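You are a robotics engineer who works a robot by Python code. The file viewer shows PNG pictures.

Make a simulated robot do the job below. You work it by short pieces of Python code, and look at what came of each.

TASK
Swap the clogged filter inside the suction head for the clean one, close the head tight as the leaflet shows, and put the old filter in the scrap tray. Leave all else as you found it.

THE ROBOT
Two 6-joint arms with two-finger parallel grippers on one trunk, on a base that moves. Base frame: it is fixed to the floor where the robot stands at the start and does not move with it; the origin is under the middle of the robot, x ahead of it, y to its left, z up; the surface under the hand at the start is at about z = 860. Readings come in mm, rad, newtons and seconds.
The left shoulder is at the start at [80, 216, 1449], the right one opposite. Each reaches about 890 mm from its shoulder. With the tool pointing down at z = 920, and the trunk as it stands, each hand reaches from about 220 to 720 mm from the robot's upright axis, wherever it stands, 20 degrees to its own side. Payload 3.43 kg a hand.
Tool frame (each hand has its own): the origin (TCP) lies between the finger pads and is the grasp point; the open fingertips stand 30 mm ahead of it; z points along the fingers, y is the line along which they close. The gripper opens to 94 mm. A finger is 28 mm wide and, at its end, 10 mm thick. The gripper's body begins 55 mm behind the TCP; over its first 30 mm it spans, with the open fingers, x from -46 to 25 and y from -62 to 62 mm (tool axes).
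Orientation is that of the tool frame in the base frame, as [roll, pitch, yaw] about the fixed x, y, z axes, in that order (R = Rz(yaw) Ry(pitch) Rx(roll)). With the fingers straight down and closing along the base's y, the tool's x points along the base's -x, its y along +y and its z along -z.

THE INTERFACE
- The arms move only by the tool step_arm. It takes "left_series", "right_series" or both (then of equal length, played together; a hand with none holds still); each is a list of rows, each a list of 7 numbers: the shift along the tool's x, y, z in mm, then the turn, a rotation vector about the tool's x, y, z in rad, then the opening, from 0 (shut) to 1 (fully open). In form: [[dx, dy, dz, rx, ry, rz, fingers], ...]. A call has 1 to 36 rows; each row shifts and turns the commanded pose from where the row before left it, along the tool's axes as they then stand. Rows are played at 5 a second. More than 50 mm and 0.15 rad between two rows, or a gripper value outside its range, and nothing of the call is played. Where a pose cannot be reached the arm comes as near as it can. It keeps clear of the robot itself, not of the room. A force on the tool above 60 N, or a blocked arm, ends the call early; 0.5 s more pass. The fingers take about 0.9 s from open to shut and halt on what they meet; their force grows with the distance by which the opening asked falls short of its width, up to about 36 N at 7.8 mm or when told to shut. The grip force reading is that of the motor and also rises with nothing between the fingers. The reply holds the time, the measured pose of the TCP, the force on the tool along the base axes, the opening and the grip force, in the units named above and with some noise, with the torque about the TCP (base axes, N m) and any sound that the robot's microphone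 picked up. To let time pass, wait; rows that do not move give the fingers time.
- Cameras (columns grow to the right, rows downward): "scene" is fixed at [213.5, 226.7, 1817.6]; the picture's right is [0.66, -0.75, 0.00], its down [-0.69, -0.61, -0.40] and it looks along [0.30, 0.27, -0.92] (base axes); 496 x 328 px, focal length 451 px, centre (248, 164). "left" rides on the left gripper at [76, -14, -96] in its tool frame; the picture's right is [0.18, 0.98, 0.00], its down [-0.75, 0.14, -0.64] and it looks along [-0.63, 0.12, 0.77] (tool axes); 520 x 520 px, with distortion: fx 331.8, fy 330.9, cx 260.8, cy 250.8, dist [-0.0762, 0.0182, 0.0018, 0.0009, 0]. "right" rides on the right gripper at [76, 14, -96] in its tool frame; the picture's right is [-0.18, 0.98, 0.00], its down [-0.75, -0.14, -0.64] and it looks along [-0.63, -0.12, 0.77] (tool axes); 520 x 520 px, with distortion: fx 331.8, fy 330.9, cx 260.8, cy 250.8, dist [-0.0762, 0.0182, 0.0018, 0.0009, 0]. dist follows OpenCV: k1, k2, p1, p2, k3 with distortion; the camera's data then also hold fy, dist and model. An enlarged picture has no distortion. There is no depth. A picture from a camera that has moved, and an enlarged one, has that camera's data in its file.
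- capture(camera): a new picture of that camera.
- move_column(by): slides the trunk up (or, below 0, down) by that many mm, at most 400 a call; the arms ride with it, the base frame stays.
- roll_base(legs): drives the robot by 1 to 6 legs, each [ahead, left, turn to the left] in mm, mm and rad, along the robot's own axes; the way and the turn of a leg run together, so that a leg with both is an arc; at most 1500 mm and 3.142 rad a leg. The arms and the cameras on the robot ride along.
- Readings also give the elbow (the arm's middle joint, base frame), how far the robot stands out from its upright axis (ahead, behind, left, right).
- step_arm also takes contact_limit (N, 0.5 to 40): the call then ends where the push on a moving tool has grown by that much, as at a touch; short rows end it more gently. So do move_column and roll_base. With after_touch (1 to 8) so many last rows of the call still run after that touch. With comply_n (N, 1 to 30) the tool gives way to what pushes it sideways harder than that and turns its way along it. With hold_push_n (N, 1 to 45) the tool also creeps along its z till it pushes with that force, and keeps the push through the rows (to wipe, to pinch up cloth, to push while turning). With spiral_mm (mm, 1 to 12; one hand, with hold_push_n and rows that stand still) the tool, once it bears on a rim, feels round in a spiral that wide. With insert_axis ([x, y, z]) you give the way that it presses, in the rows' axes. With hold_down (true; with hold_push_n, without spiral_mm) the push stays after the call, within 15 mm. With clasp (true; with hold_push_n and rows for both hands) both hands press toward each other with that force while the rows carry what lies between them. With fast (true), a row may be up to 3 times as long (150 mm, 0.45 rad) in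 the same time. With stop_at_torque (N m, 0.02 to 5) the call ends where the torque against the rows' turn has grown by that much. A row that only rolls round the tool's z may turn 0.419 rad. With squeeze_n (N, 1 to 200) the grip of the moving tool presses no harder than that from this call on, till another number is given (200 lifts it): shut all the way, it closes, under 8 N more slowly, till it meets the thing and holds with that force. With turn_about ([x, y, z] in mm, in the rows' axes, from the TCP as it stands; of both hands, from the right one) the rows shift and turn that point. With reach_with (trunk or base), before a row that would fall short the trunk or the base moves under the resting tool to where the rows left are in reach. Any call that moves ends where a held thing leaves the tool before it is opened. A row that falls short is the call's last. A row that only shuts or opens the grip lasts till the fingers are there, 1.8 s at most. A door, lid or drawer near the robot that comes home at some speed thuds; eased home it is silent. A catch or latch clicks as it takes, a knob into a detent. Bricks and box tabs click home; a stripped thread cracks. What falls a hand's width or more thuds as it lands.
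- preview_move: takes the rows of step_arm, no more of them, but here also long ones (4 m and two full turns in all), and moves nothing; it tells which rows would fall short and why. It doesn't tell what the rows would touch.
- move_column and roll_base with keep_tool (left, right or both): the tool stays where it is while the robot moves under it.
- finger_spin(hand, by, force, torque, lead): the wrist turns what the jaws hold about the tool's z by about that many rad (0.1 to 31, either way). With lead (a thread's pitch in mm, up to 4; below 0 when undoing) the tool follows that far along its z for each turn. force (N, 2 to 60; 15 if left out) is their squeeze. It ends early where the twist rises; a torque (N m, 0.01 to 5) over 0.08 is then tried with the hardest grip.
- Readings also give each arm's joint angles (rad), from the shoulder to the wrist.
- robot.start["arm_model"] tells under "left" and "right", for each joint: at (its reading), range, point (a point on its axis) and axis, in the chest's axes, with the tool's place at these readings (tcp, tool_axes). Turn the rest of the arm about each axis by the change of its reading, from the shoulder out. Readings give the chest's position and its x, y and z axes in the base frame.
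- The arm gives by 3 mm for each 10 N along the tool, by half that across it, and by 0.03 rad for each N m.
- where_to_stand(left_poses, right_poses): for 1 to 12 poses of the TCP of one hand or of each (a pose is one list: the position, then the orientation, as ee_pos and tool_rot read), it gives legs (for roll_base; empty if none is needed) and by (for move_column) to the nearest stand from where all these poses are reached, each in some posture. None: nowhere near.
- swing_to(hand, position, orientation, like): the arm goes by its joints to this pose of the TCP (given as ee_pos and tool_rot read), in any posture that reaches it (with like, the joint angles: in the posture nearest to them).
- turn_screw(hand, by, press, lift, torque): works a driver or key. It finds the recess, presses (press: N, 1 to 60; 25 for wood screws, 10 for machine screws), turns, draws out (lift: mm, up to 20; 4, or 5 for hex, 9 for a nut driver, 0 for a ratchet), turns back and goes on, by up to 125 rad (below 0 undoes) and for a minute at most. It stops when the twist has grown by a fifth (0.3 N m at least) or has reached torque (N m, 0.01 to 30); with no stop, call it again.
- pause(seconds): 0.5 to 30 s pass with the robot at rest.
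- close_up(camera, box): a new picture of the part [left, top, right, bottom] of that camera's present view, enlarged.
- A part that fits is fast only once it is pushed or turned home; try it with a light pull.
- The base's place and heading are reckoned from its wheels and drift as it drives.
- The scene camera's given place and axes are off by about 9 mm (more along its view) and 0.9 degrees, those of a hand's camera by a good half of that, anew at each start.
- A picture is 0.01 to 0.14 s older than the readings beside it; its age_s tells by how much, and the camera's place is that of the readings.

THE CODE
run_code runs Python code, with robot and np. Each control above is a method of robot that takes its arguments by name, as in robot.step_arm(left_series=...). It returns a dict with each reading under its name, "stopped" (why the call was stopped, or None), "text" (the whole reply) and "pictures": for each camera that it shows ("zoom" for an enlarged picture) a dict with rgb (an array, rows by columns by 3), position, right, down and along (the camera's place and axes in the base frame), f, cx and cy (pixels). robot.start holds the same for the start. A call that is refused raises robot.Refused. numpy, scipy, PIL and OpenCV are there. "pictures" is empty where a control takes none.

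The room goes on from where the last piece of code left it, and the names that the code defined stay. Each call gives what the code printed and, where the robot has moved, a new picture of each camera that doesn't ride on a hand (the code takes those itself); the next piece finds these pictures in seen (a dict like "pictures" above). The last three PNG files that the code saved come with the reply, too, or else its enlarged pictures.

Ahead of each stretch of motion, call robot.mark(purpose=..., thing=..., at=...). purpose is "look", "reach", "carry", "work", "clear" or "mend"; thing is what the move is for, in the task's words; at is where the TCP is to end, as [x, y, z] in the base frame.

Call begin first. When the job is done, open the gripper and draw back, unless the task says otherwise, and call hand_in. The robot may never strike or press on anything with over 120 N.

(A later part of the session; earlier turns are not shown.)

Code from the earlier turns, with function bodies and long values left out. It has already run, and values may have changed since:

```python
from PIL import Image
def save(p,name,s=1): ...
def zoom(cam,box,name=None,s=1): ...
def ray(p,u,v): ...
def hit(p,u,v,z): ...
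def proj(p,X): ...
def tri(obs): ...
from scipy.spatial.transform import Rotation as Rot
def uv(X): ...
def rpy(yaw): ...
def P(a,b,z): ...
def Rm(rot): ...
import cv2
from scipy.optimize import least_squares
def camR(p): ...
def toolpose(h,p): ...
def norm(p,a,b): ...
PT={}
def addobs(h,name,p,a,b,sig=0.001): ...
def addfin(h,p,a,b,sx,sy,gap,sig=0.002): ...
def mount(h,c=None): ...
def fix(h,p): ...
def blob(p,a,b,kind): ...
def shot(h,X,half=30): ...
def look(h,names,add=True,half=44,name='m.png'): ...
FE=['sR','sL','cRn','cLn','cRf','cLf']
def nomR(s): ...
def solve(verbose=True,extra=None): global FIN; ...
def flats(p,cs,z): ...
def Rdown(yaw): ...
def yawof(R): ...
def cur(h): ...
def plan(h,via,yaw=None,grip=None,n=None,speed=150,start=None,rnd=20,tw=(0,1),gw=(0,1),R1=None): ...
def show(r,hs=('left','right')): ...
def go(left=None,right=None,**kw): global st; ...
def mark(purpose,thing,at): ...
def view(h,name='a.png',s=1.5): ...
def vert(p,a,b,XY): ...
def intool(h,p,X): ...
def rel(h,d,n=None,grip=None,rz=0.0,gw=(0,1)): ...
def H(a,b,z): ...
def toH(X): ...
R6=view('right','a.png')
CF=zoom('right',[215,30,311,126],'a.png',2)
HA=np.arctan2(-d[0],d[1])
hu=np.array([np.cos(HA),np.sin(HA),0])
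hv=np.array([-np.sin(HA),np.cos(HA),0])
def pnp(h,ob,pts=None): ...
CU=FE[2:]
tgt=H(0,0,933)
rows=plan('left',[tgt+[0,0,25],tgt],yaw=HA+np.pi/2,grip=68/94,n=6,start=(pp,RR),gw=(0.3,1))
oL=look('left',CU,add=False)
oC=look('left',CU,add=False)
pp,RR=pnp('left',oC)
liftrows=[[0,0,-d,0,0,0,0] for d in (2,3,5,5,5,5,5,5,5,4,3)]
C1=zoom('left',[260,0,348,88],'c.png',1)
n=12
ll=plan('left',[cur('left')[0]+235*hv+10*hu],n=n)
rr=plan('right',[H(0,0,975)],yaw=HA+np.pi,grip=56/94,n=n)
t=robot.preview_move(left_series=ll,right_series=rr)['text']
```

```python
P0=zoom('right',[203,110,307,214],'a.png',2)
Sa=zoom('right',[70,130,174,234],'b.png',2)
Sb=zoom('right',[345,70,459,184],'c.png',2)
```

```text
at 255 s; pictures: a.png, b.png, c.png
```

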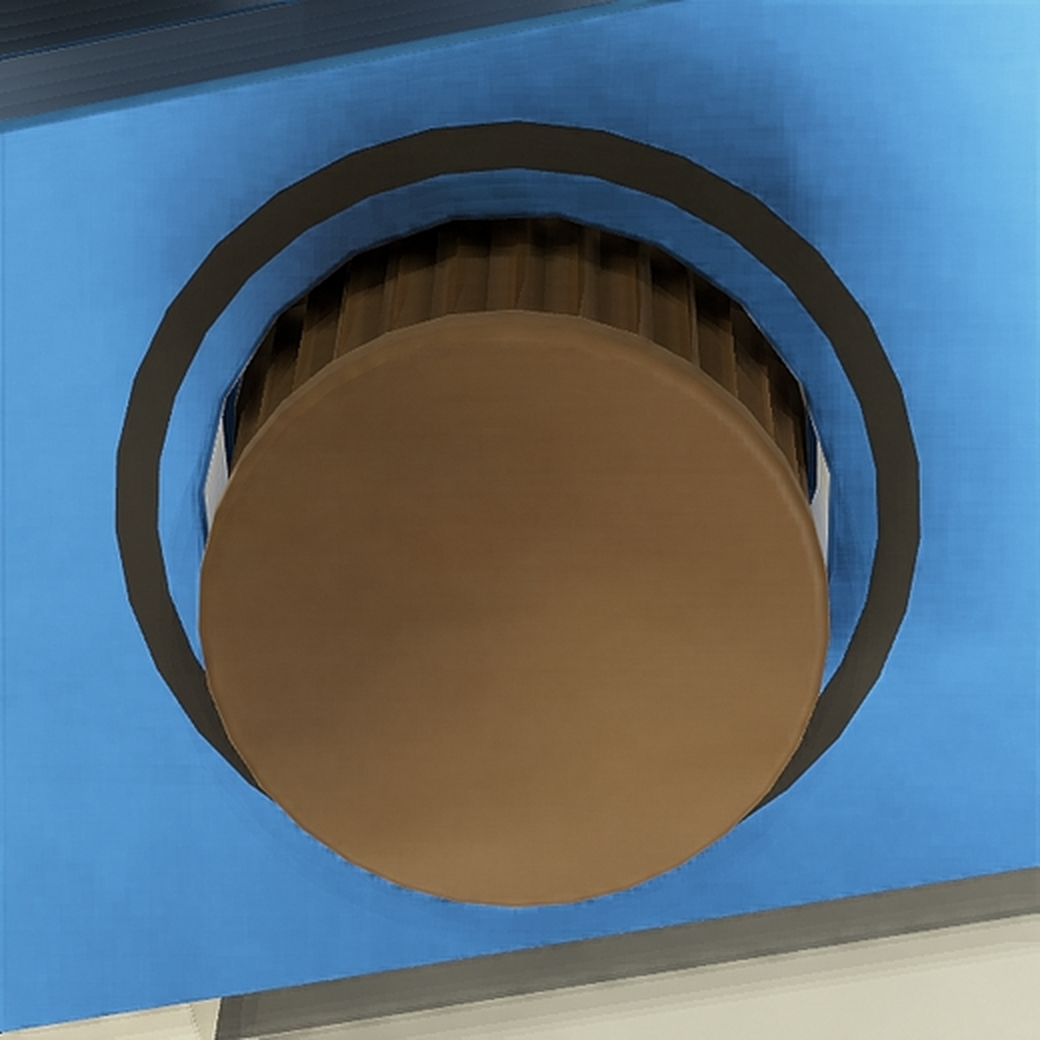

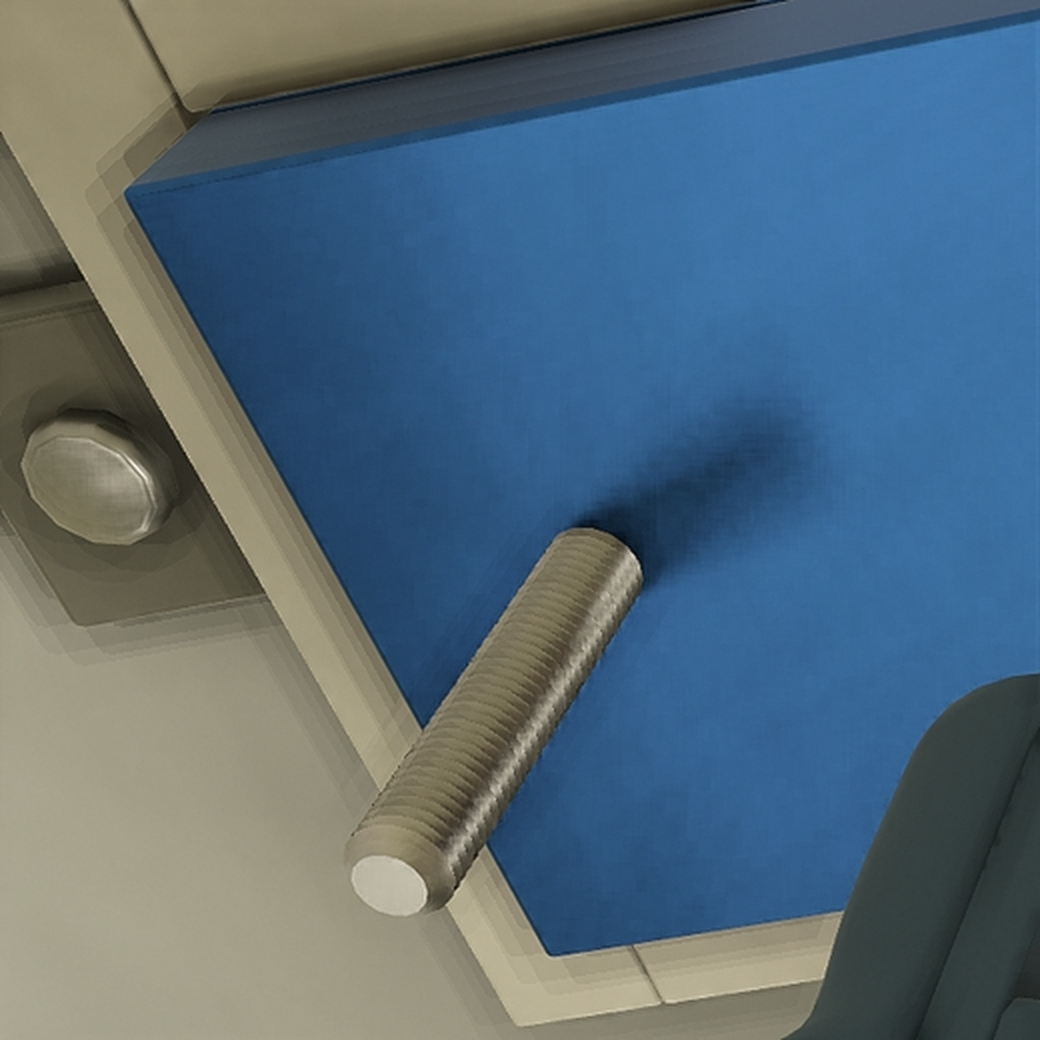

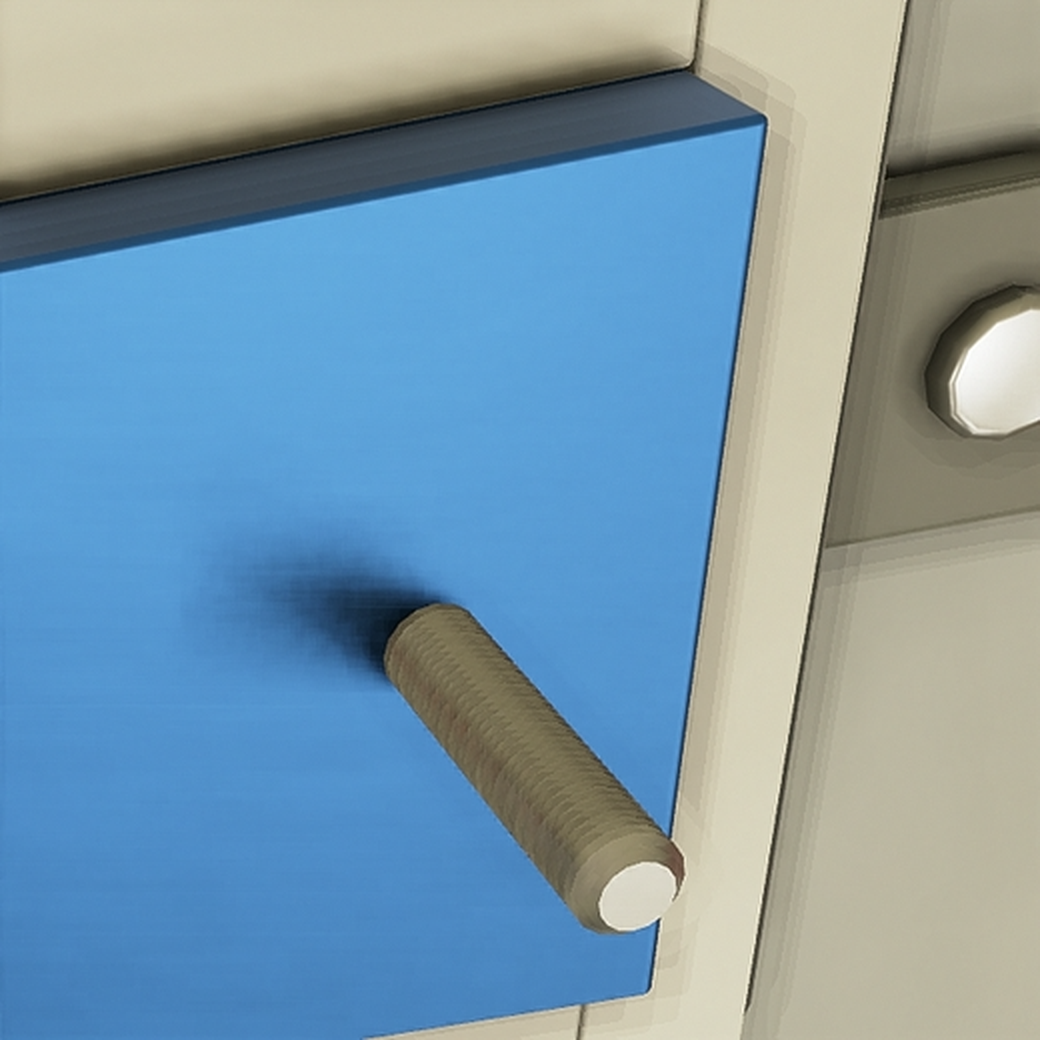

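```python
ob={'sL':(Sa,389/2,885/2),'sR':(Sb,638/2,896/2)}
pp,RR=pnp('right',ob)
def at(h,p,pose):
    pt,Rt=pose; t,Rc=mount(h); q=dict(p); q['position']=pt+Rt@t; M=Rt@Rc; q['right'],q['down'],q['along']=M[:,0],M[:,1],M[:,2]; return q
def circ(p,px,z):
    X=np.array([hit(p,a,b,z) for a,b in px]); A=np.c_[2*X[:,:2],np.ones(len(X))]; s=np.linalg.lstsq(A,(X[:,:2]**2).sum(1),rcond=None)[0]
    r=np.sqrt(s[2]+s[0]**2+s[1]**2); return np.array([s[0],s[1],z]),r,np.std(np.linalg.norm(X[:,:2]-s[:2],axis=1))
h2=lambda L:[(a/2,b/2) for a,b in L]
qa,qb,q0=[at('right',p,(pp,RR)) for p in (Sa,Sb,P0)]
for z in (893,895,897):
    print(z,[toH(hit(q,a/2,b/2,z)) for q,a,b in ((qa,126,193),(qa,550,956),(qb,767,121),(qb,650,992))])
ring=h2([(520,121),(690,160),(815,252),(900,385),(920,490),(880,660),(800,780),(270,800),(160,665),(116,500),(145,350),(275,195),(430,129)])
top=h2([(515,310),(680,358),(790,462),(829,610),(800,745),(740,825),(630,888),(520,906),(400,888),(270,800),(212,690),(199,600),(232,475),(330,365)])
pock=h2([(560,215),(455,216),(360,250),(280,313),(225,395),(203,490),(830,470),(800,380),(740,305),(660,248)])
for z in (893,895,897): c,r_,e=circ(q0,ring,z); print('ring',toH(c),r_,e); c,r_,e=circ(q0,pock,z); print('pocket',toH(c),r_,e)
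for z in (904,906,908,910): c,r_,e=circ(q0,top,z); print('top',toH(c),r_,e)
q=fix('right',CF)
ctop=h2([(515,196),(665,235),(790,350),(845,490),(853,570),(828,710),(763,826),(660,910),(545,945),(480,944),(355,897),(245,790),(188,680),(174,570),(207,412),(265,310),(380,226)])
cbot=h2([(515,131),(600,140),(700,205),(765,285),(430,145),(340,192),(275,262),(240,325)])
for z in (880,883,886): c,r_,e=circ(q,ctop,z); print('clean top',toH(c),r_,e)
c,r_,e=circ(q,cbot,861); print('clean bottom',toH(c),r_,e)
```

```text
pnp [ -0.9    0.05 976.14] yaw -164.1 tilt [ 0.29 -0.12] cost 1.9 | reading [ -1.9    1.51 976.9 ] cam [ -1.5    1.14 976.52]
893 [array([ 26.61,  96.02, 893.  ]), array([-29.65,  96.13, 893.  ]), array([ 26.48, -95.59, 893.  ]), array([-29.65, -95.65, 893.  ])]
895 [array([ 27.19,  94.74, 895.  ]), array([-28.44,  94.85, 895.  ]), array([ 27.06, -94.74, 895.  ]), array([-28.44, -94.79, 895.  ])]
897 [array([ 27.77,  93.47, 897.  ]), array([-27.23,  93.57, 897.  ]), array([ 27.64, -93.88, 897.  ]), array([-27.23, -93.94, 897.  ])]
ring [ -1.51   0.36 893.  ] 23.71440742993315 0.1300820640174493
pocket [ -1.32   0.33 893.  ] 18.58574540704576 0.06146439715653538
ring [ -0.61   0.15 895.  ] 23.45032169091346 0.12863345864493875
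pocket [ -0.42   0.12 895.  ] 18.378772902016834 0.06077992419240945
ring [  0.28  -0.06 897.  ] 23.186235951897288 0.127184853272419
pocket [  0.47  -0.1  897.  ] 18.17180039698755 0.06009545122828019
top [ -2.32   0.48 904.  ] 18.08612767363329 0.16697796266585851
top [ -1.36   0.25 906.  ] 17.871578120450177 0.164997160145491
top [ -0.4    0.02 908.  ] 17.657028567282268 0.16301635762514094
top [  0.57  -0.21 910.  ] 17.44247901411469 0.16103555510477793
clean top [ 151.   -230.69  880.  ] 17.745012513983653 0.1089662737221222
clean top [ 151.53 -231.09  883.  ] 17.467542147889777 0.10726241964837527
clean top [ 152.06 -231.5   886.  ] 17.19007178179376 0.10555856557461504
clean bottom [ 152.17 -231.41  861.  ] 16.868327773752664 0.07900500561160786
at 255 s; pictures: none, as the robot has not moved
```

```python
tgt=H(0,0,929.5)
rows=plan('right',[tgt+[0,0,25],tgt],yaw=HA+np.pi,grip=47/94,n=6,start=(pp,RR),gw=(0.3,1))
mark('reach','clogged filter',tgt)
r=go(right=rows)
def studs(h,name='m.png'):
    out={};tiles=[]
    for n in ('sL','sR'):
        p=shot(h,PT[n],44)
        if p is None: continue
        out[n]=p; t=np.ascontiguousarray(p['rgb'].astype('uint8')); a,b=proj(fix(h,p),PT[n]); cv2.drawMarker(t,(int(a),int(b)),(255,0,0),0,10,1); tiles.append(t); print(n,a,b)
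    Image.fromarray(np.hstack(tiles)).save(name); return out
view('right','a.png')
P1=zoom('right',[193,140,313,260],'b.png',2)
SS=studs('right')
```

```text
t 256.7 stopped None
right [558.8, 314.9, 928.0] yaw -164.2 tilt [-0.52 -0.05] F [-0.3, 1.1, -0.1] T [-0.01, 0.01, 0.01] gap 52.6 0.0 j [-0.534, 0.202, 0.0, 1.588, 0.005, -1.794, -2.588]
  > right joints allow a turn about the tool's z of: [5.585, -0.349]
sL 265.5654642658203 258.1875464717018
sR 254.17137837027008 262.8700211714637
at 257 s; pictures: scene, a.png, b.png, m.png
```

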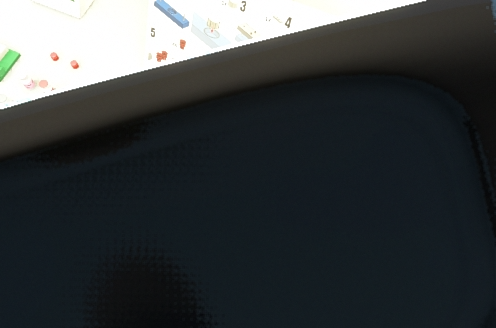

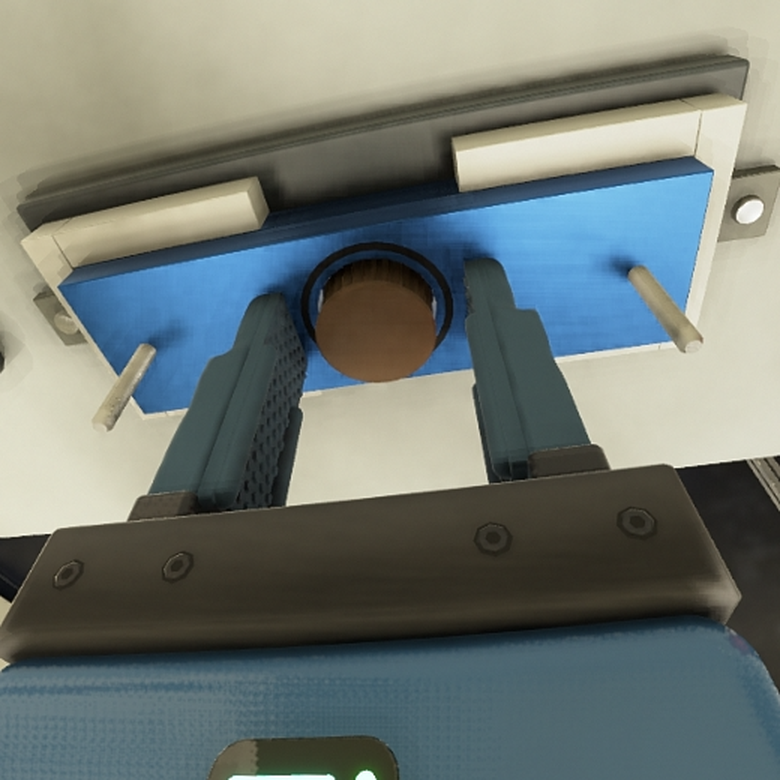

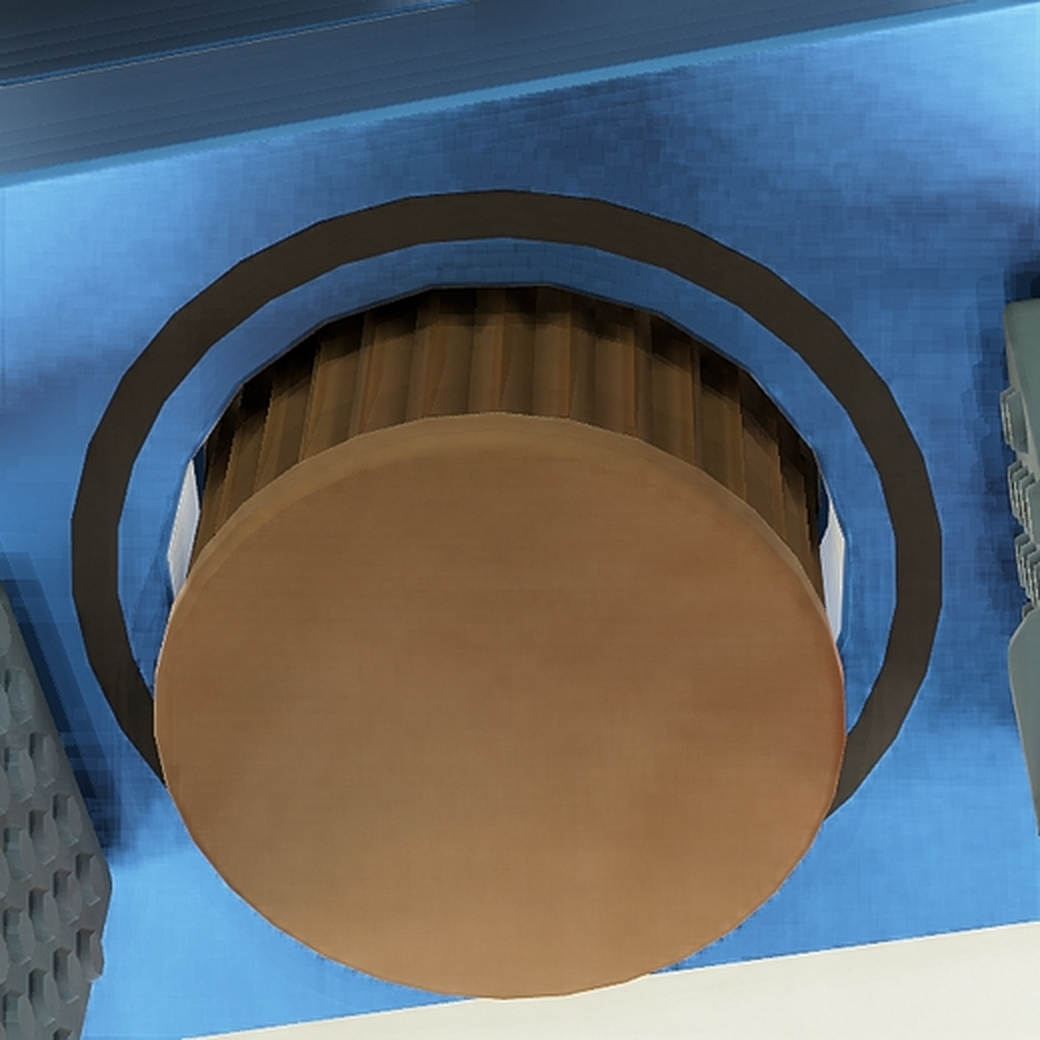

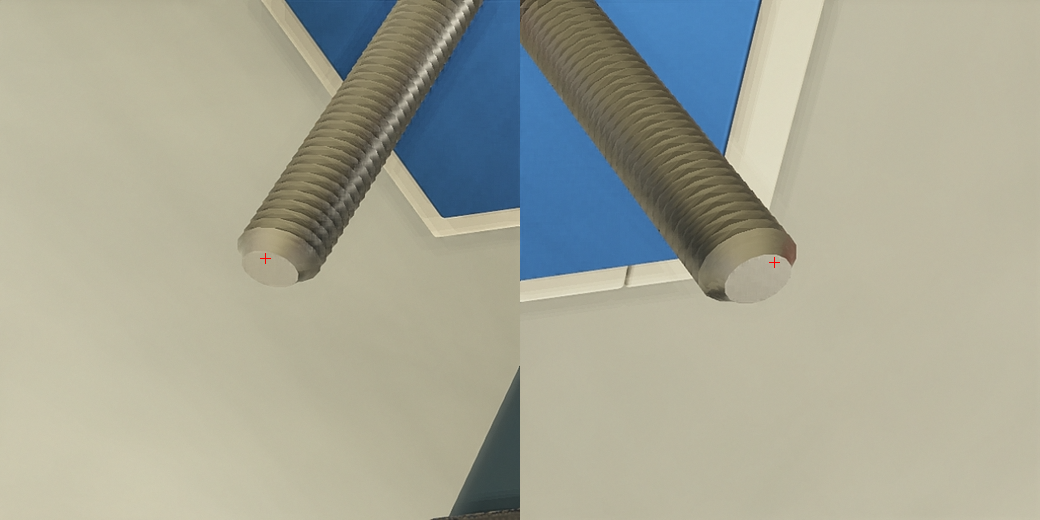

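```python
pp,RR=pnp('right',{'sL':(SS['sL'],270,268),'sR':(SS['sR'],238.5,278.5)})
q=at('right',P1,(pp,RR))
ring1=h2([(505,190),(690,228),(830,320),(920,450),(942,550),(915,700),(850,795),(150,770),(90,660),(71,535),(120,380),(240,262),(410,197)])
top1=h2([(490,412),(640,440),(770,530),(835,650),(846,720),(820,830),(720,935),(600,988),(520,998),(400,983),(260,910),(175,805),(154,700),(190,580),(300,465)])
c,r_,e=circ(q,ring1,896.4); print('ring',toH(c),r_,e)
for z in (908,909,910): c,r_,e=circ(q,top1,z); print('top',toH(c),r_,e,RR.T@(c-pp))
POCKET=dict(pose=(pp,RR),reading=cur('right'))
mark('reach','clogged filter',H(0,0,929.5))
r=go(right=[[0,0,0,0,0,0,0]],squeeze_n=12)
P2=zoom('right',[193,140,313,260],'a.png',2)
mark('carry','clogged filter',H(-20,-270,905))
r=go(right=[[0,0,-d,0,0,0,0] for d in (2,4,5,5,4)],contact_limit=8)
view('right','b.png')
qq=fix('right',R6)
print([toH(hit(qq,a/1.5,b/1.5,885)) for a,b in ((778,205),(680,485))],[toH(hit(qq,a/1.5,b/1.5,861)) for a,b in ((728,178),(520,278))])
```

```text
pnp [  0.3   -1.05 929.19] yaw -164.12 tilt [-0.48 -0.01] cost 2.8 | reading [ -1.92  -0.77 928.  ] cam [ -0.97  -0.46 928.96]
ring [ -0.14   0.02 896.4 ] 23.311492127322435 0.042890515836733346
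top [ -0.53   0.08 908.  ] 17.74113864935785 0.251311195535717 [-0.66 -1.08 21.2 ]
top [  0.17  -0.1  909.  ] 17.58892145395606 0.24915497061052988 [ 0.04 -0.91 20.19]
top [  0.87  -0.27 910.  ] 17.43670425855027 0.24699874568532168 [ 0.73 -0.74 19.19]
t 258.5 stopped None
right [558.7, 314.7, 928.2] yaw -164.1 tilt [-0.35  0.17] F [-0.1, -0.7, -0.1] T [0.01, -0.01, 0.04] gap 34.2 9.3 j [-0.534, 0.201, 0.0, 1.592, 0.005, -1.794, -2.588]
  > left_mean force: [0.11, 0.01, -5.23]
  > right_mean force: [0.34, -0.07, -0.07]
  > right joints allow a turn about the tool's z of: [5.585, -0.349]
t 259.9 stopped None
right [560.6, 316.2, 950.5] yaw -164.1 tilt [-0.35  0.17] F [-1.1, -0.4, 0.3] T [-0.02, 0.0, -0.01] gap 34.2 8.8 j [-0.536, 0.209, 0.0, 1.646, 0.005, -1.857, -2.587]
  > right joints allow a turn about the tool's z of: [5.585, -0.349]
[array([  40.68, -336.6 ,  885.  ]), array([-114.63, -251.64,  885.  ])] [array([  47.71, -331.18,  861.  ]), array([  57.3, -235.7,  861. ])]
at 260 s; pictures: scene, a.png, b.png
```

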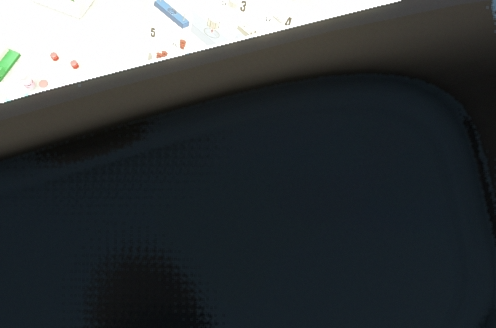

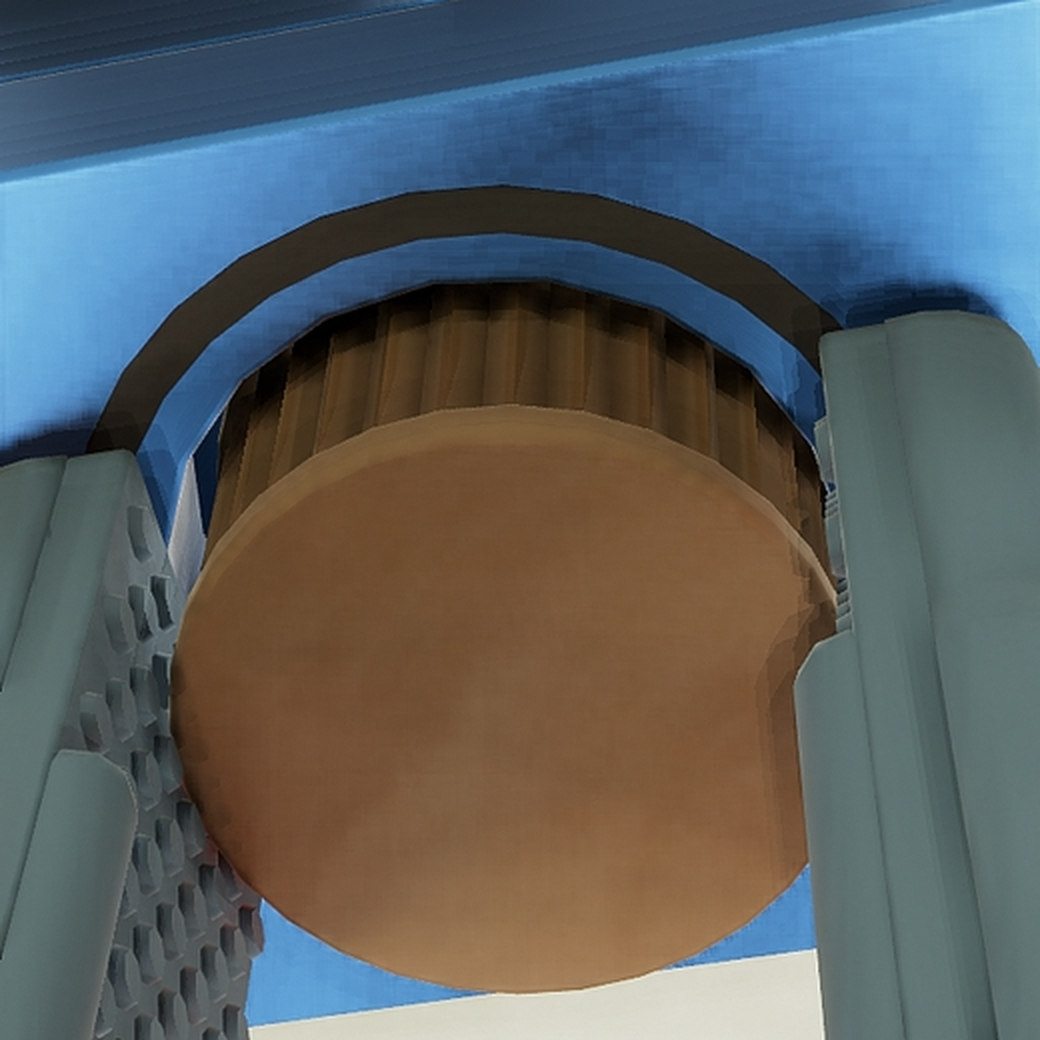

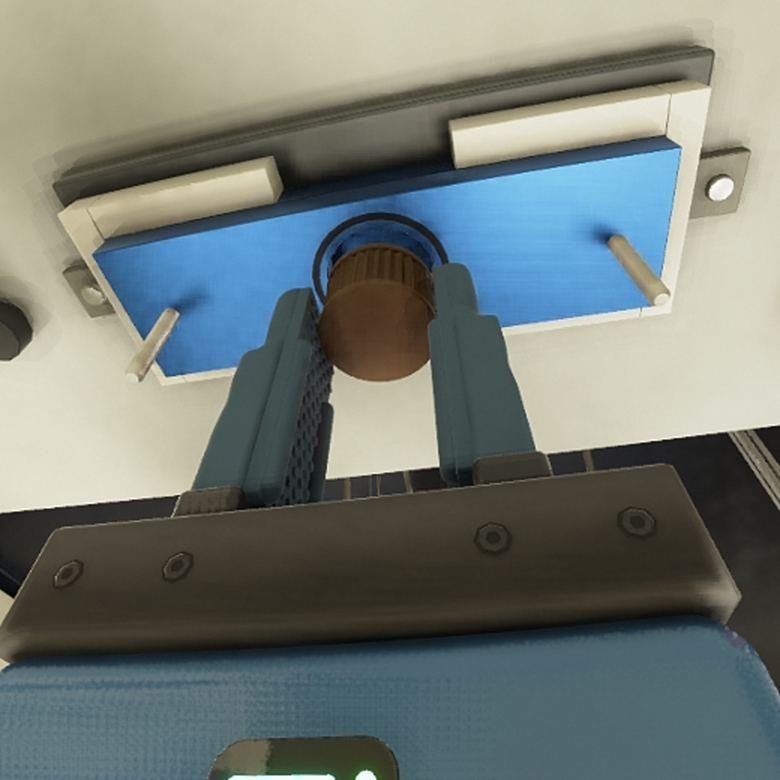

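```python
P3=zoom('right',[193,120,313,240])
OUT=dict(reading=cur('right'),full=robot.capture(camera='right')['pictures']['right'])
rows=plan('right',[H(0,0,984),H(-25,-270,984),H(-25,-270,916)],yaw=np.radians(155),n=14,rnd=38,tw=(0.2,0.9))
t=robot.preview_move(right_series=rows)['text']; print(t,np.abs(np.array(rows)).max(0))
if 'every row' in t:
    r=go(right=rows)
    view('right','a.png')
```

```text
every row is in reach [12.34 36.59 22.35  0.    0.    0.11  0.  ]
t 263.1 stopped None
right [609.8, 49.4, 914.3] yaw 155.0 tilt [0.06 0.13] F [0.1, 0.5, -0.1] T [-0.03, -0.02, 0.0] gap 34.2 9.6 j [0.154, -0.044, 0.0, 1.84, 0.002, -1.794, -2.564]
  > right joints allow a turn about the tool's z of: [5.411, -0.349]
at 263 s; pictures: scene, a.png
```

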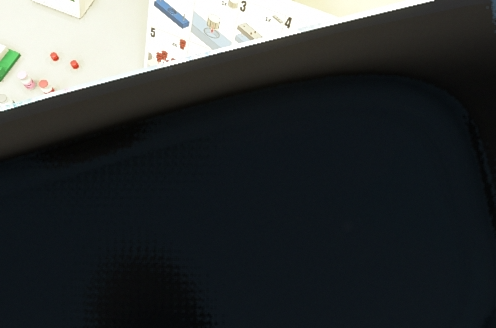

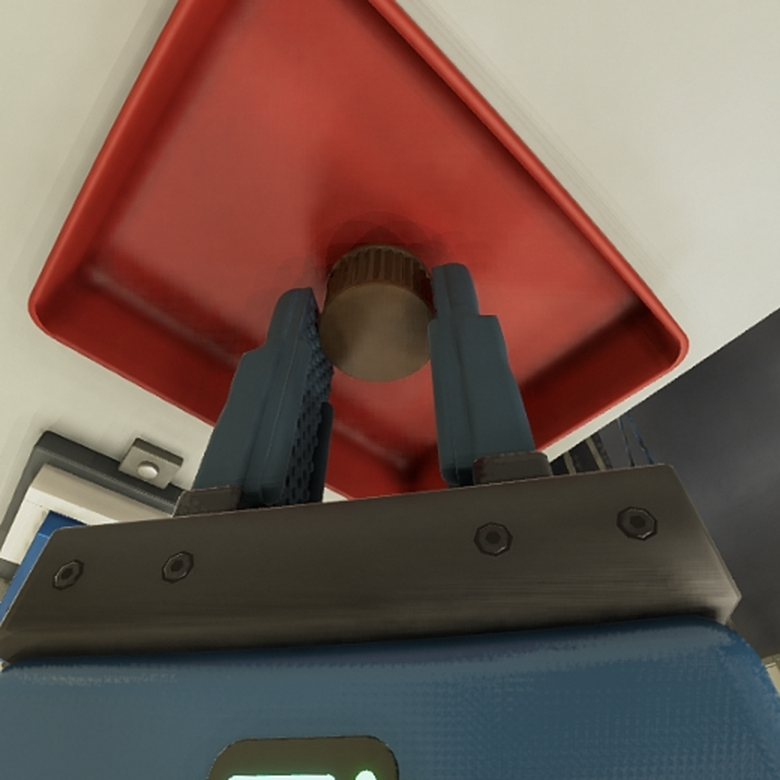

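```python
r=go(right=[[0,0,2.5,0,0,0,0]]*2+[[0,0,1.5,0,0,0,0]]*7,contact_limit=3)
if r['stopped']:
    p0,R0=cur('right')
    mark('clear','clogged filter',p0+[0,0,35])
    r=go(right=[[0,0,0,0,0,0,54/94]])
    view('right','a.png')
    CFP=H(151.6,-231.1,883.5)
    mark('reach','clean filter',CFP+[0,0,20.5])
    rows=plan('right',[p0*[1,1,0]+[0,0,950],CFP*[1,1,0]+[0,0,950],CFP*[1,1,0]+[0,0,930]],yaw=np.radians(165),n=10,rnd=28)
    t=robot.preview_move(right_series=rows)['text']; print(t)
    if 'every row' in t:
        r=go(right=rows)
        view('right','b.png'); Q0=zoom('right',[193,105,313,225],'c.png',2)
```

```text
t 264.9 stopped stopped in row 7 (right hand): the force on the tool changed by as much as was asked; the commanded pose now lies on the row's line, as far along as the tool got
right [609.6, 48.9, 907.0] yaw 155.1 tilt [0.09 0.19] F [-0.3, -0.4, 0.9] T [0.03, 0.05, -0.03] gap 34.2 9.5 j [0.154, -0.047, 0.0, 1.82, 0.003, -1.77, -2.564]
  > right joints allow a turn about the tool's z of: [5.411, -0.349]
  > stopped in row 7 (right hand): the force on the tool changed by as much as was asked; the commanded pose now lies on the row's line, as far along as the tool got
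t 265.6 stopped None
right [610.1, 49.3, 906.5] yaw 155.1 tilt [0.06 0.13] F [-0.7, 0.3, 0.4] T [-0.03, 0.02, 0.02] gap 54.1 0.0 j [0.152, -0.045, 0.0, 1.817, 0.002, -1.77, -2.562]
  > left_mean force: [0.1, 0.32, -5.06]
  > right_mean force: [-0.09, 0.05, 0.41]
  > right joints allow a turn about the tool's z of: [5.411, -0.349]
every row is in reach
t 268.0 stopped None
right [769.5, 135.0, 929.6] yaw 165.0 tilt [0.06 0.02] F [1.2, 0.6, -0.1] T [0.0, -0.03, -0.03] gap 54.1 0.2 j [0.03, 0.459, 0.0, 1.215, -0.003, -1.672, -2.615]
  > right joints allow a turn about the tool's z of: [5.585, -0.349]
at 268 s; pictures: scene, a.png, b.png, c.png
```

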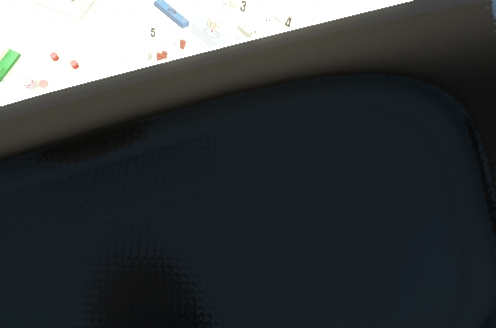

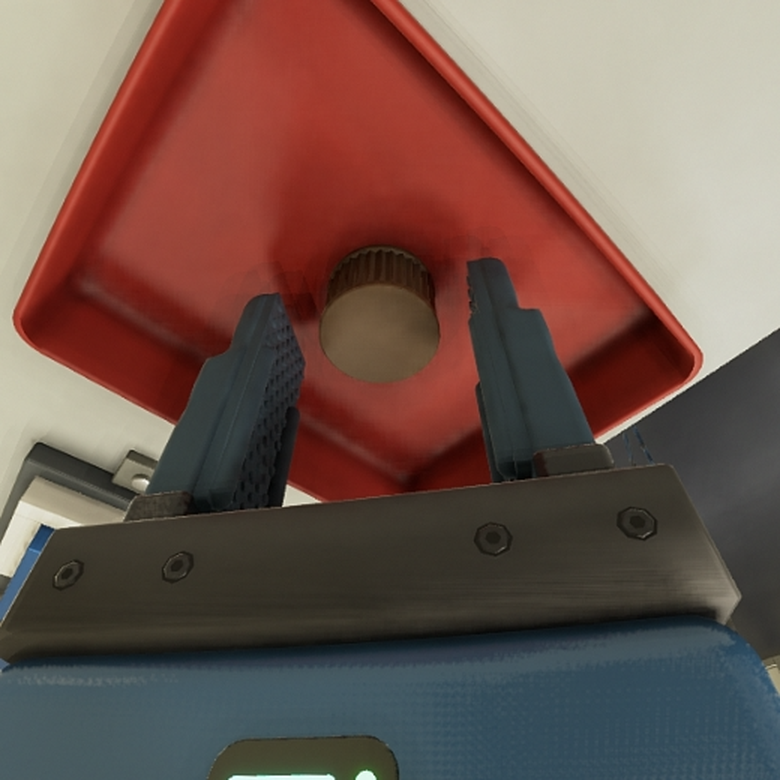

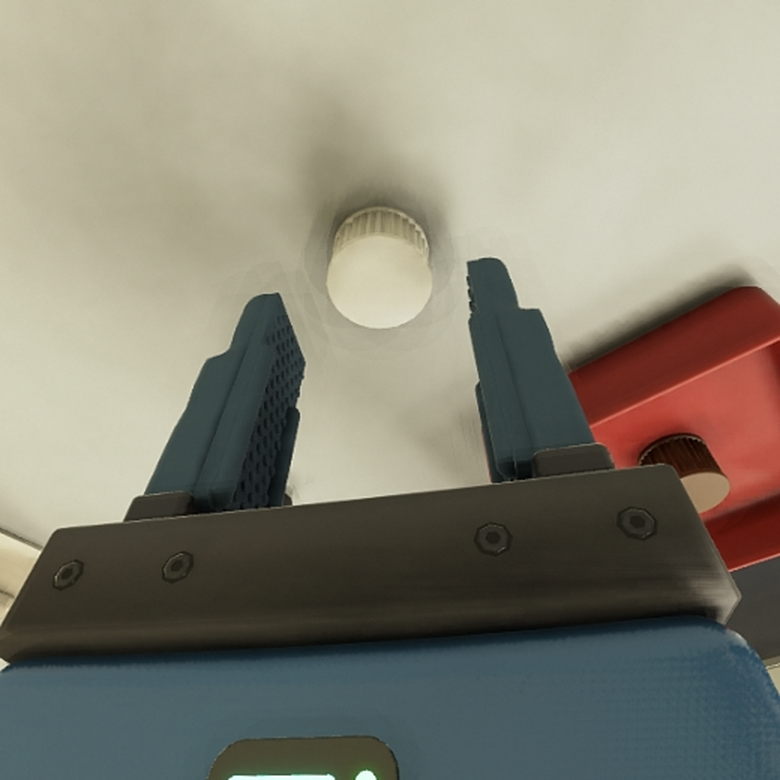

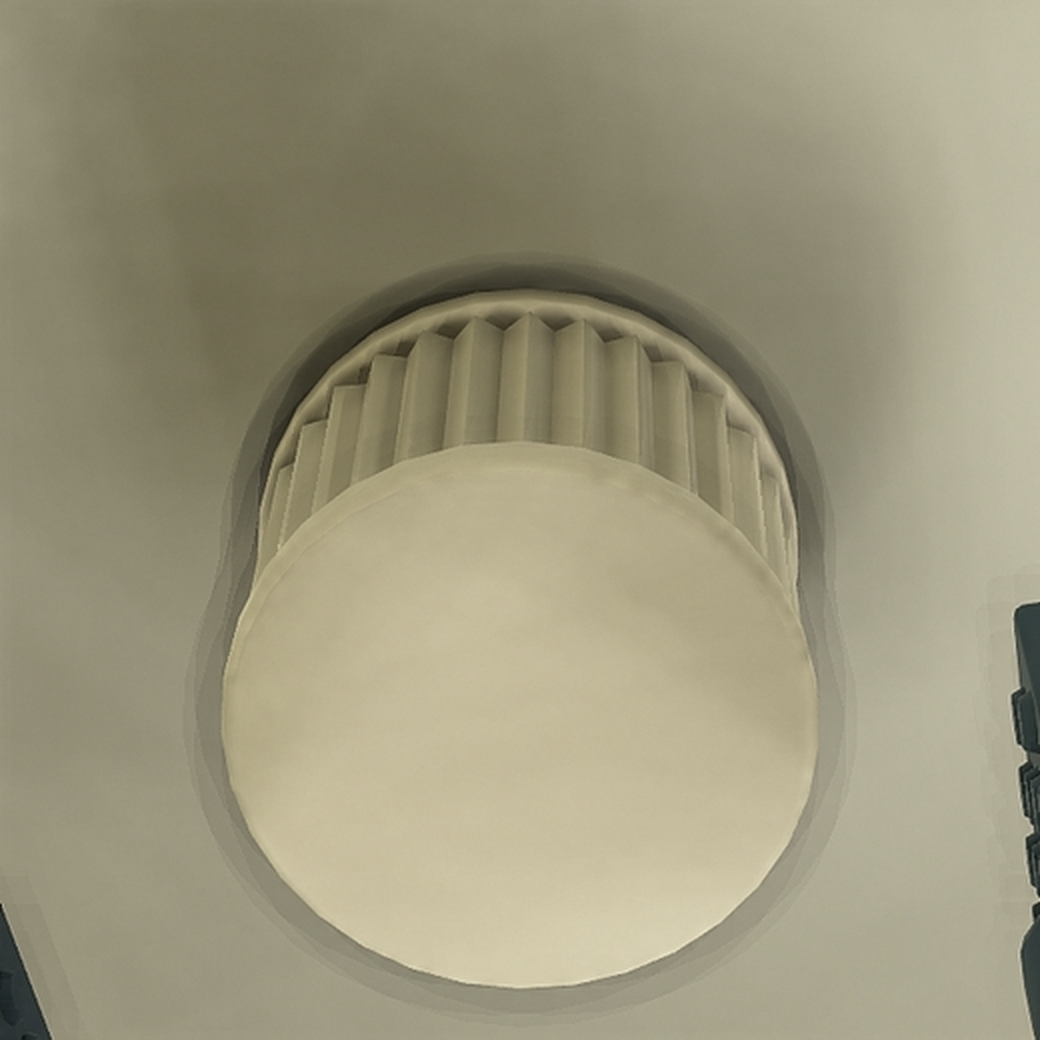

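```python
def toolcam(h,p): return at(h,p,(np.zeros(3),Rdown(0)))   # picture in a frame at the tool; convert with Rdown(0).T
def circle_in_tool(h,p,px,rad):
    q=toolcam(h,p); zc=q['position'][2]; c,r_,e=circ(q,px,-30.0); z=zc+(-30-zc)*rad/r_; c,r_,e=circ(q,px,z); return Rdown(0).T@c,e
print('old, before grip',circle_in_tool('right',P1,top1,17.58))
ct=h2([(525,441),(645,466),(755,545),(805,635),(818,720),(800,805),(752,891),(665,958),(580,982),(510,987),(410,970),(320,915),(255,830),(223,735),(232,645),(280,547),(395,461)])
s,e=circle_in_tool('right',Q0,ct,17.58); print(s,e,'top z',cur('right')[0][2]-s[2])
r=go(right=rel('right',[s[0],s[1],s[2]-20.5],n=4))
Q1=zoom('right',[193,140,313,260],'a.png',2)
```

```text
old, before grip (array([-0.14, -0.95, 20.48]), np.float64(0.21420555005462122))
[ 1.33 -0.33 47.96] 0.26717943235167674 top z 881.6372576763603
t 269.3 stopped None
right [770.8, 136.7, 904.2] yaw 164.9 tilt [0.06 0.02] F [-0.9, -0.3, 0.0] T [-0.02, -0.01, 0.01] gap 54.1 0.0 j [0.03, 0.468, 0.0, 1.117, -0.003, -1.581, -2.613]
  > right joints allow a turn about the tool's z of: [5.585, -0.349]
at 269 s; pictures: scene, a.png
```

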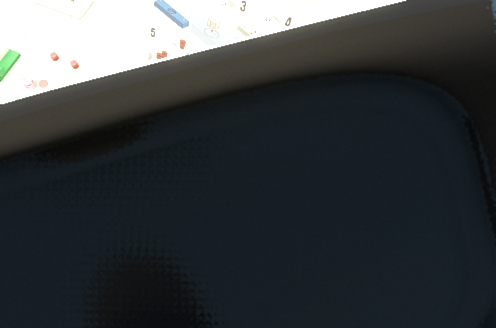

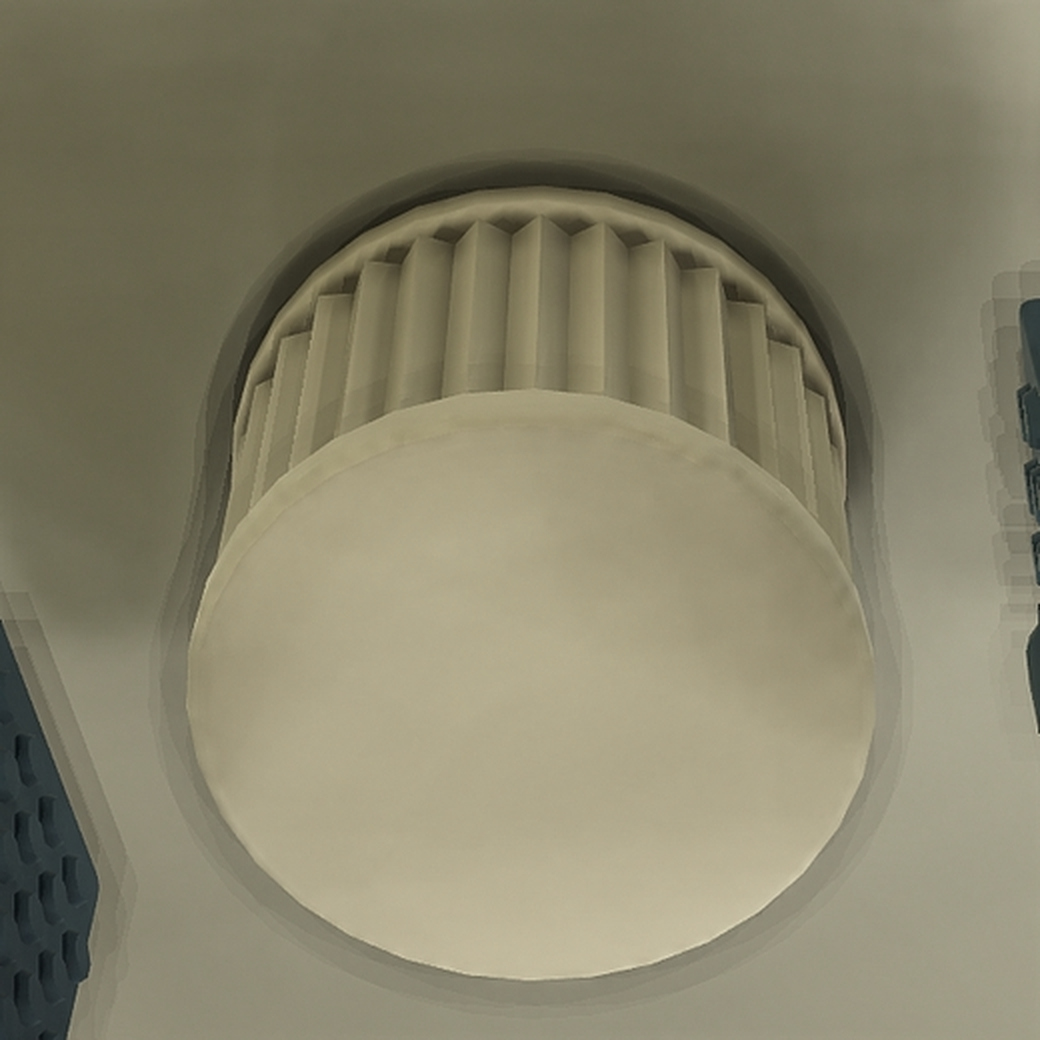

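```python
r=go(right=[[0,0,0,0,0,0,0]],squeeze_n=12)
p0,R0=cur('right')
mark('carry','clean filter',H(0,0,929.5))
rows=plan('right',[p0*[1,1,0]+[0,0,966],H(0,0,966),H(0,0,948)],yaw=HA+np.pi,n=13,rnd=32,tw=(0.15,0.9))
t=robot.preview_move(right_series=rows)['text']; print(t)
if 'every row' in t:
    r=go(right=rows)
    view('right','a.png'); Q2=zoom('right',[193,130,313,260],'b.png',2); SS=studs('right')
```

```text
t 271.3 stopped None
right [771.2, 136.3, 903.7] yaw 164.9 tilt [-0.01 -0.27] F [-0.7, 0.2, -0.2] T [-0.01, 0.03, 0.01] gap 33.8 9.8 j [0.03, 0.473, 0.0, 1.107, -0.003, -1.581, -2.613]
  > left_mean force: [-0.05, 0.02, -5.07]
  > right_mean force: [-0.04, -0.02, -0.03]
  > right joints allow a turn about the tool's z of: [5.585, -0.349]
every row is in reach
t 274.3 stopped None
right [559.7, 315.1, 947.4] yaw -164.2 tilt [-0.16 -0.08] F [0.5, 1.2, -0.8] T [-0.01, -0.01, -0.01] gap 33.8 9.5 j [-0.538, 0.206, 0.0, 1.641, 0.0, -1.848, -2.581]
  > right joints allow a turn about the tool's z of: [5.585, -0.349]
sL 265.01662287923466 260.1040756668887
sR 254.46012416959195 264.20765699542886
at 274 s; pictures: scene, a.png, b.png, m.png
```

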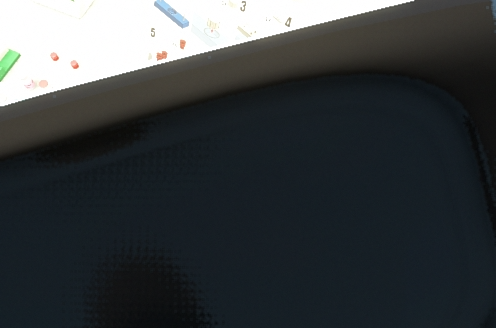

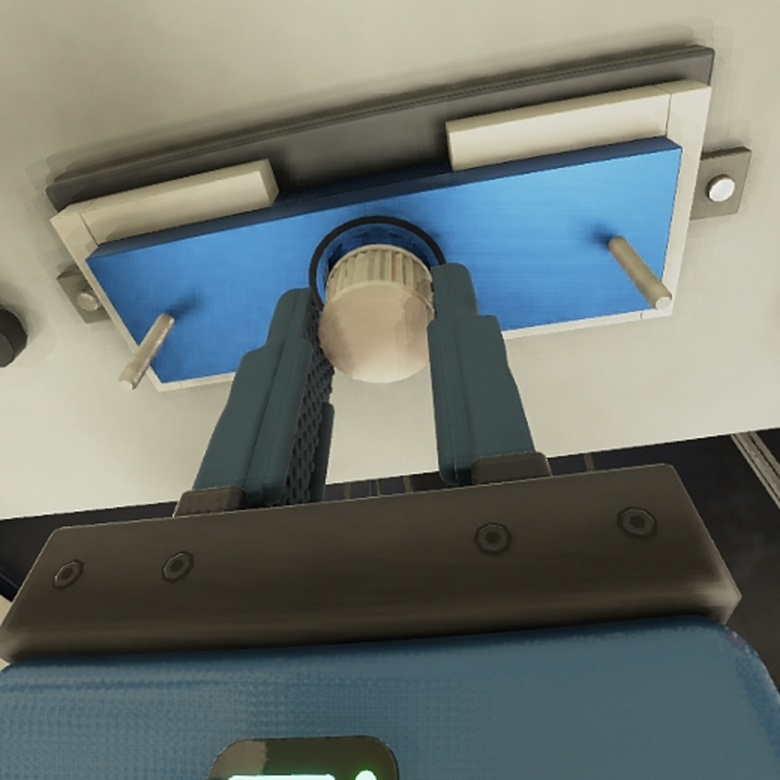

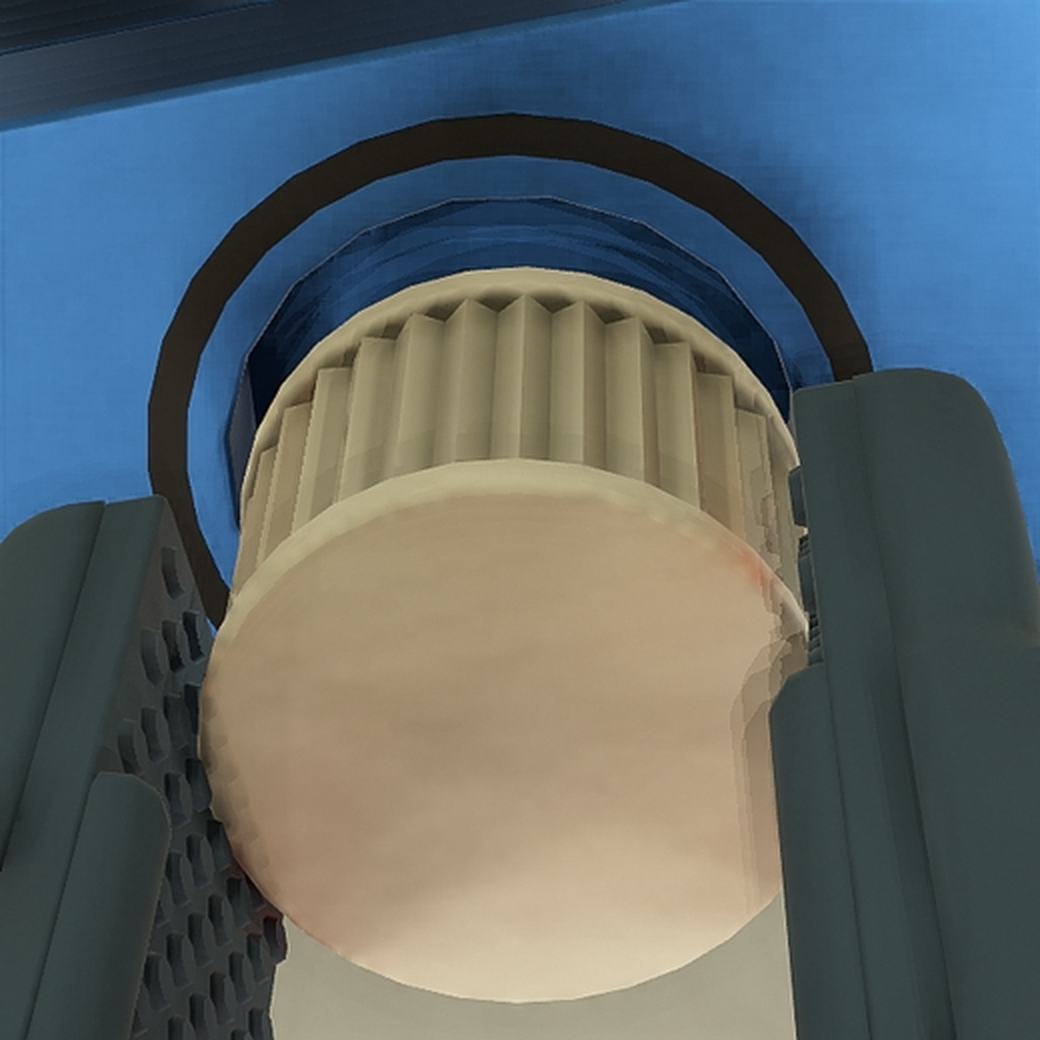

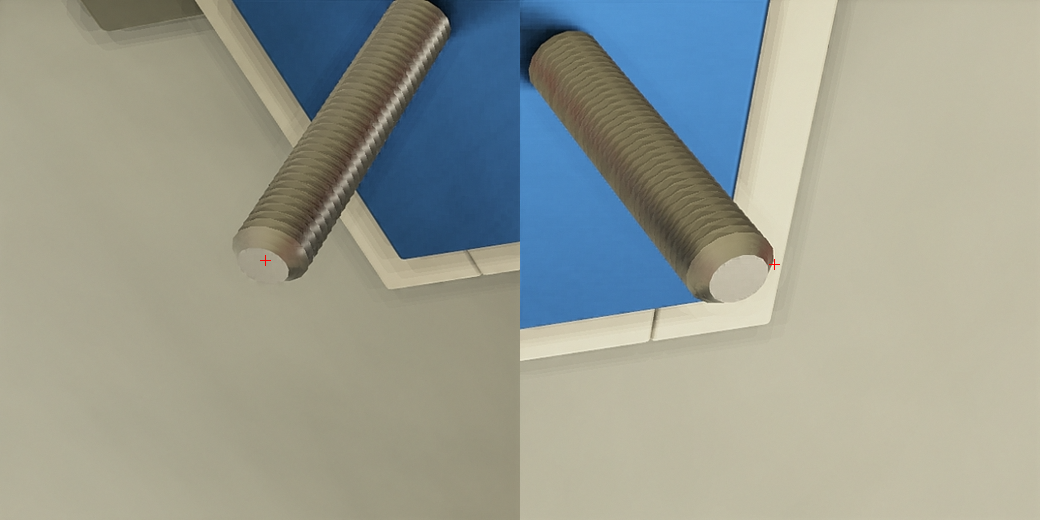

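```python
pp,RR=pnp('right',{'sL':(SS['sL'],263,265.5),'sR':(SS['sR'],219,278.5)})
q=at('right',Q2,(pp,RR))
ring2=h2([(512,113),(660,141),(740,182),(805,240),(872,370),(425,120),(345,144),(270,189),(195,275),(150,395),(150,480)])
c,r_,e=circ(q,ring2,896.4); print('ring',toH(c),r_,e)
top2=h2([(520,458),(650,484),(750,550),(800,610),(780,890),(690,963),(600,993),(520,1002),(420,988),(340,958),(250,880),(203,700),(222,625),(300,525),(400,475)])
s,e=circle_in_tool('right',Q2,top2,17.58); print('top in tool',s,e,'world',toH(pp+RR@s))
bot2=h2([(520,267),(600,277),(690,315),(760,380),(790,430),(450,275),(380,300),(310,355),(260,425)])
for z in (23,24,25):
    cb,r_,e=circ(q,bot2,(pp+RR@s)[2]-z); print(z,'bottom',toH(cb),r_,e)
```

```text
pnp [ -0.18  -0.79 947.18] yaw -164.38 tilt [-0.07 -0.12] cost 1.7 | reading [ -1.    -0.83 947.4 ] cam [ -1.71   0.81 945.92]
ring [  0.18  -0.01 896.4 ] 23.207457303217343 0.06959401487173897
top in tool [ 0.62  0.12 19.24] 0.23959808226241724 world [  0.4   -0.95 927.94]
23 bottom [  0.54  -0.95 904.94] 17.093263525462596 0.047515510825626835
24 bottom [ -0.04  -0.81 903.94] 17.216972162059182 0.04785939361032067
25 bottom [ -0.62  -0.67 902.94] 17.340680798638065 0.04820327639500306
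at 274 s; pictures: none, as the robot has not moved
```

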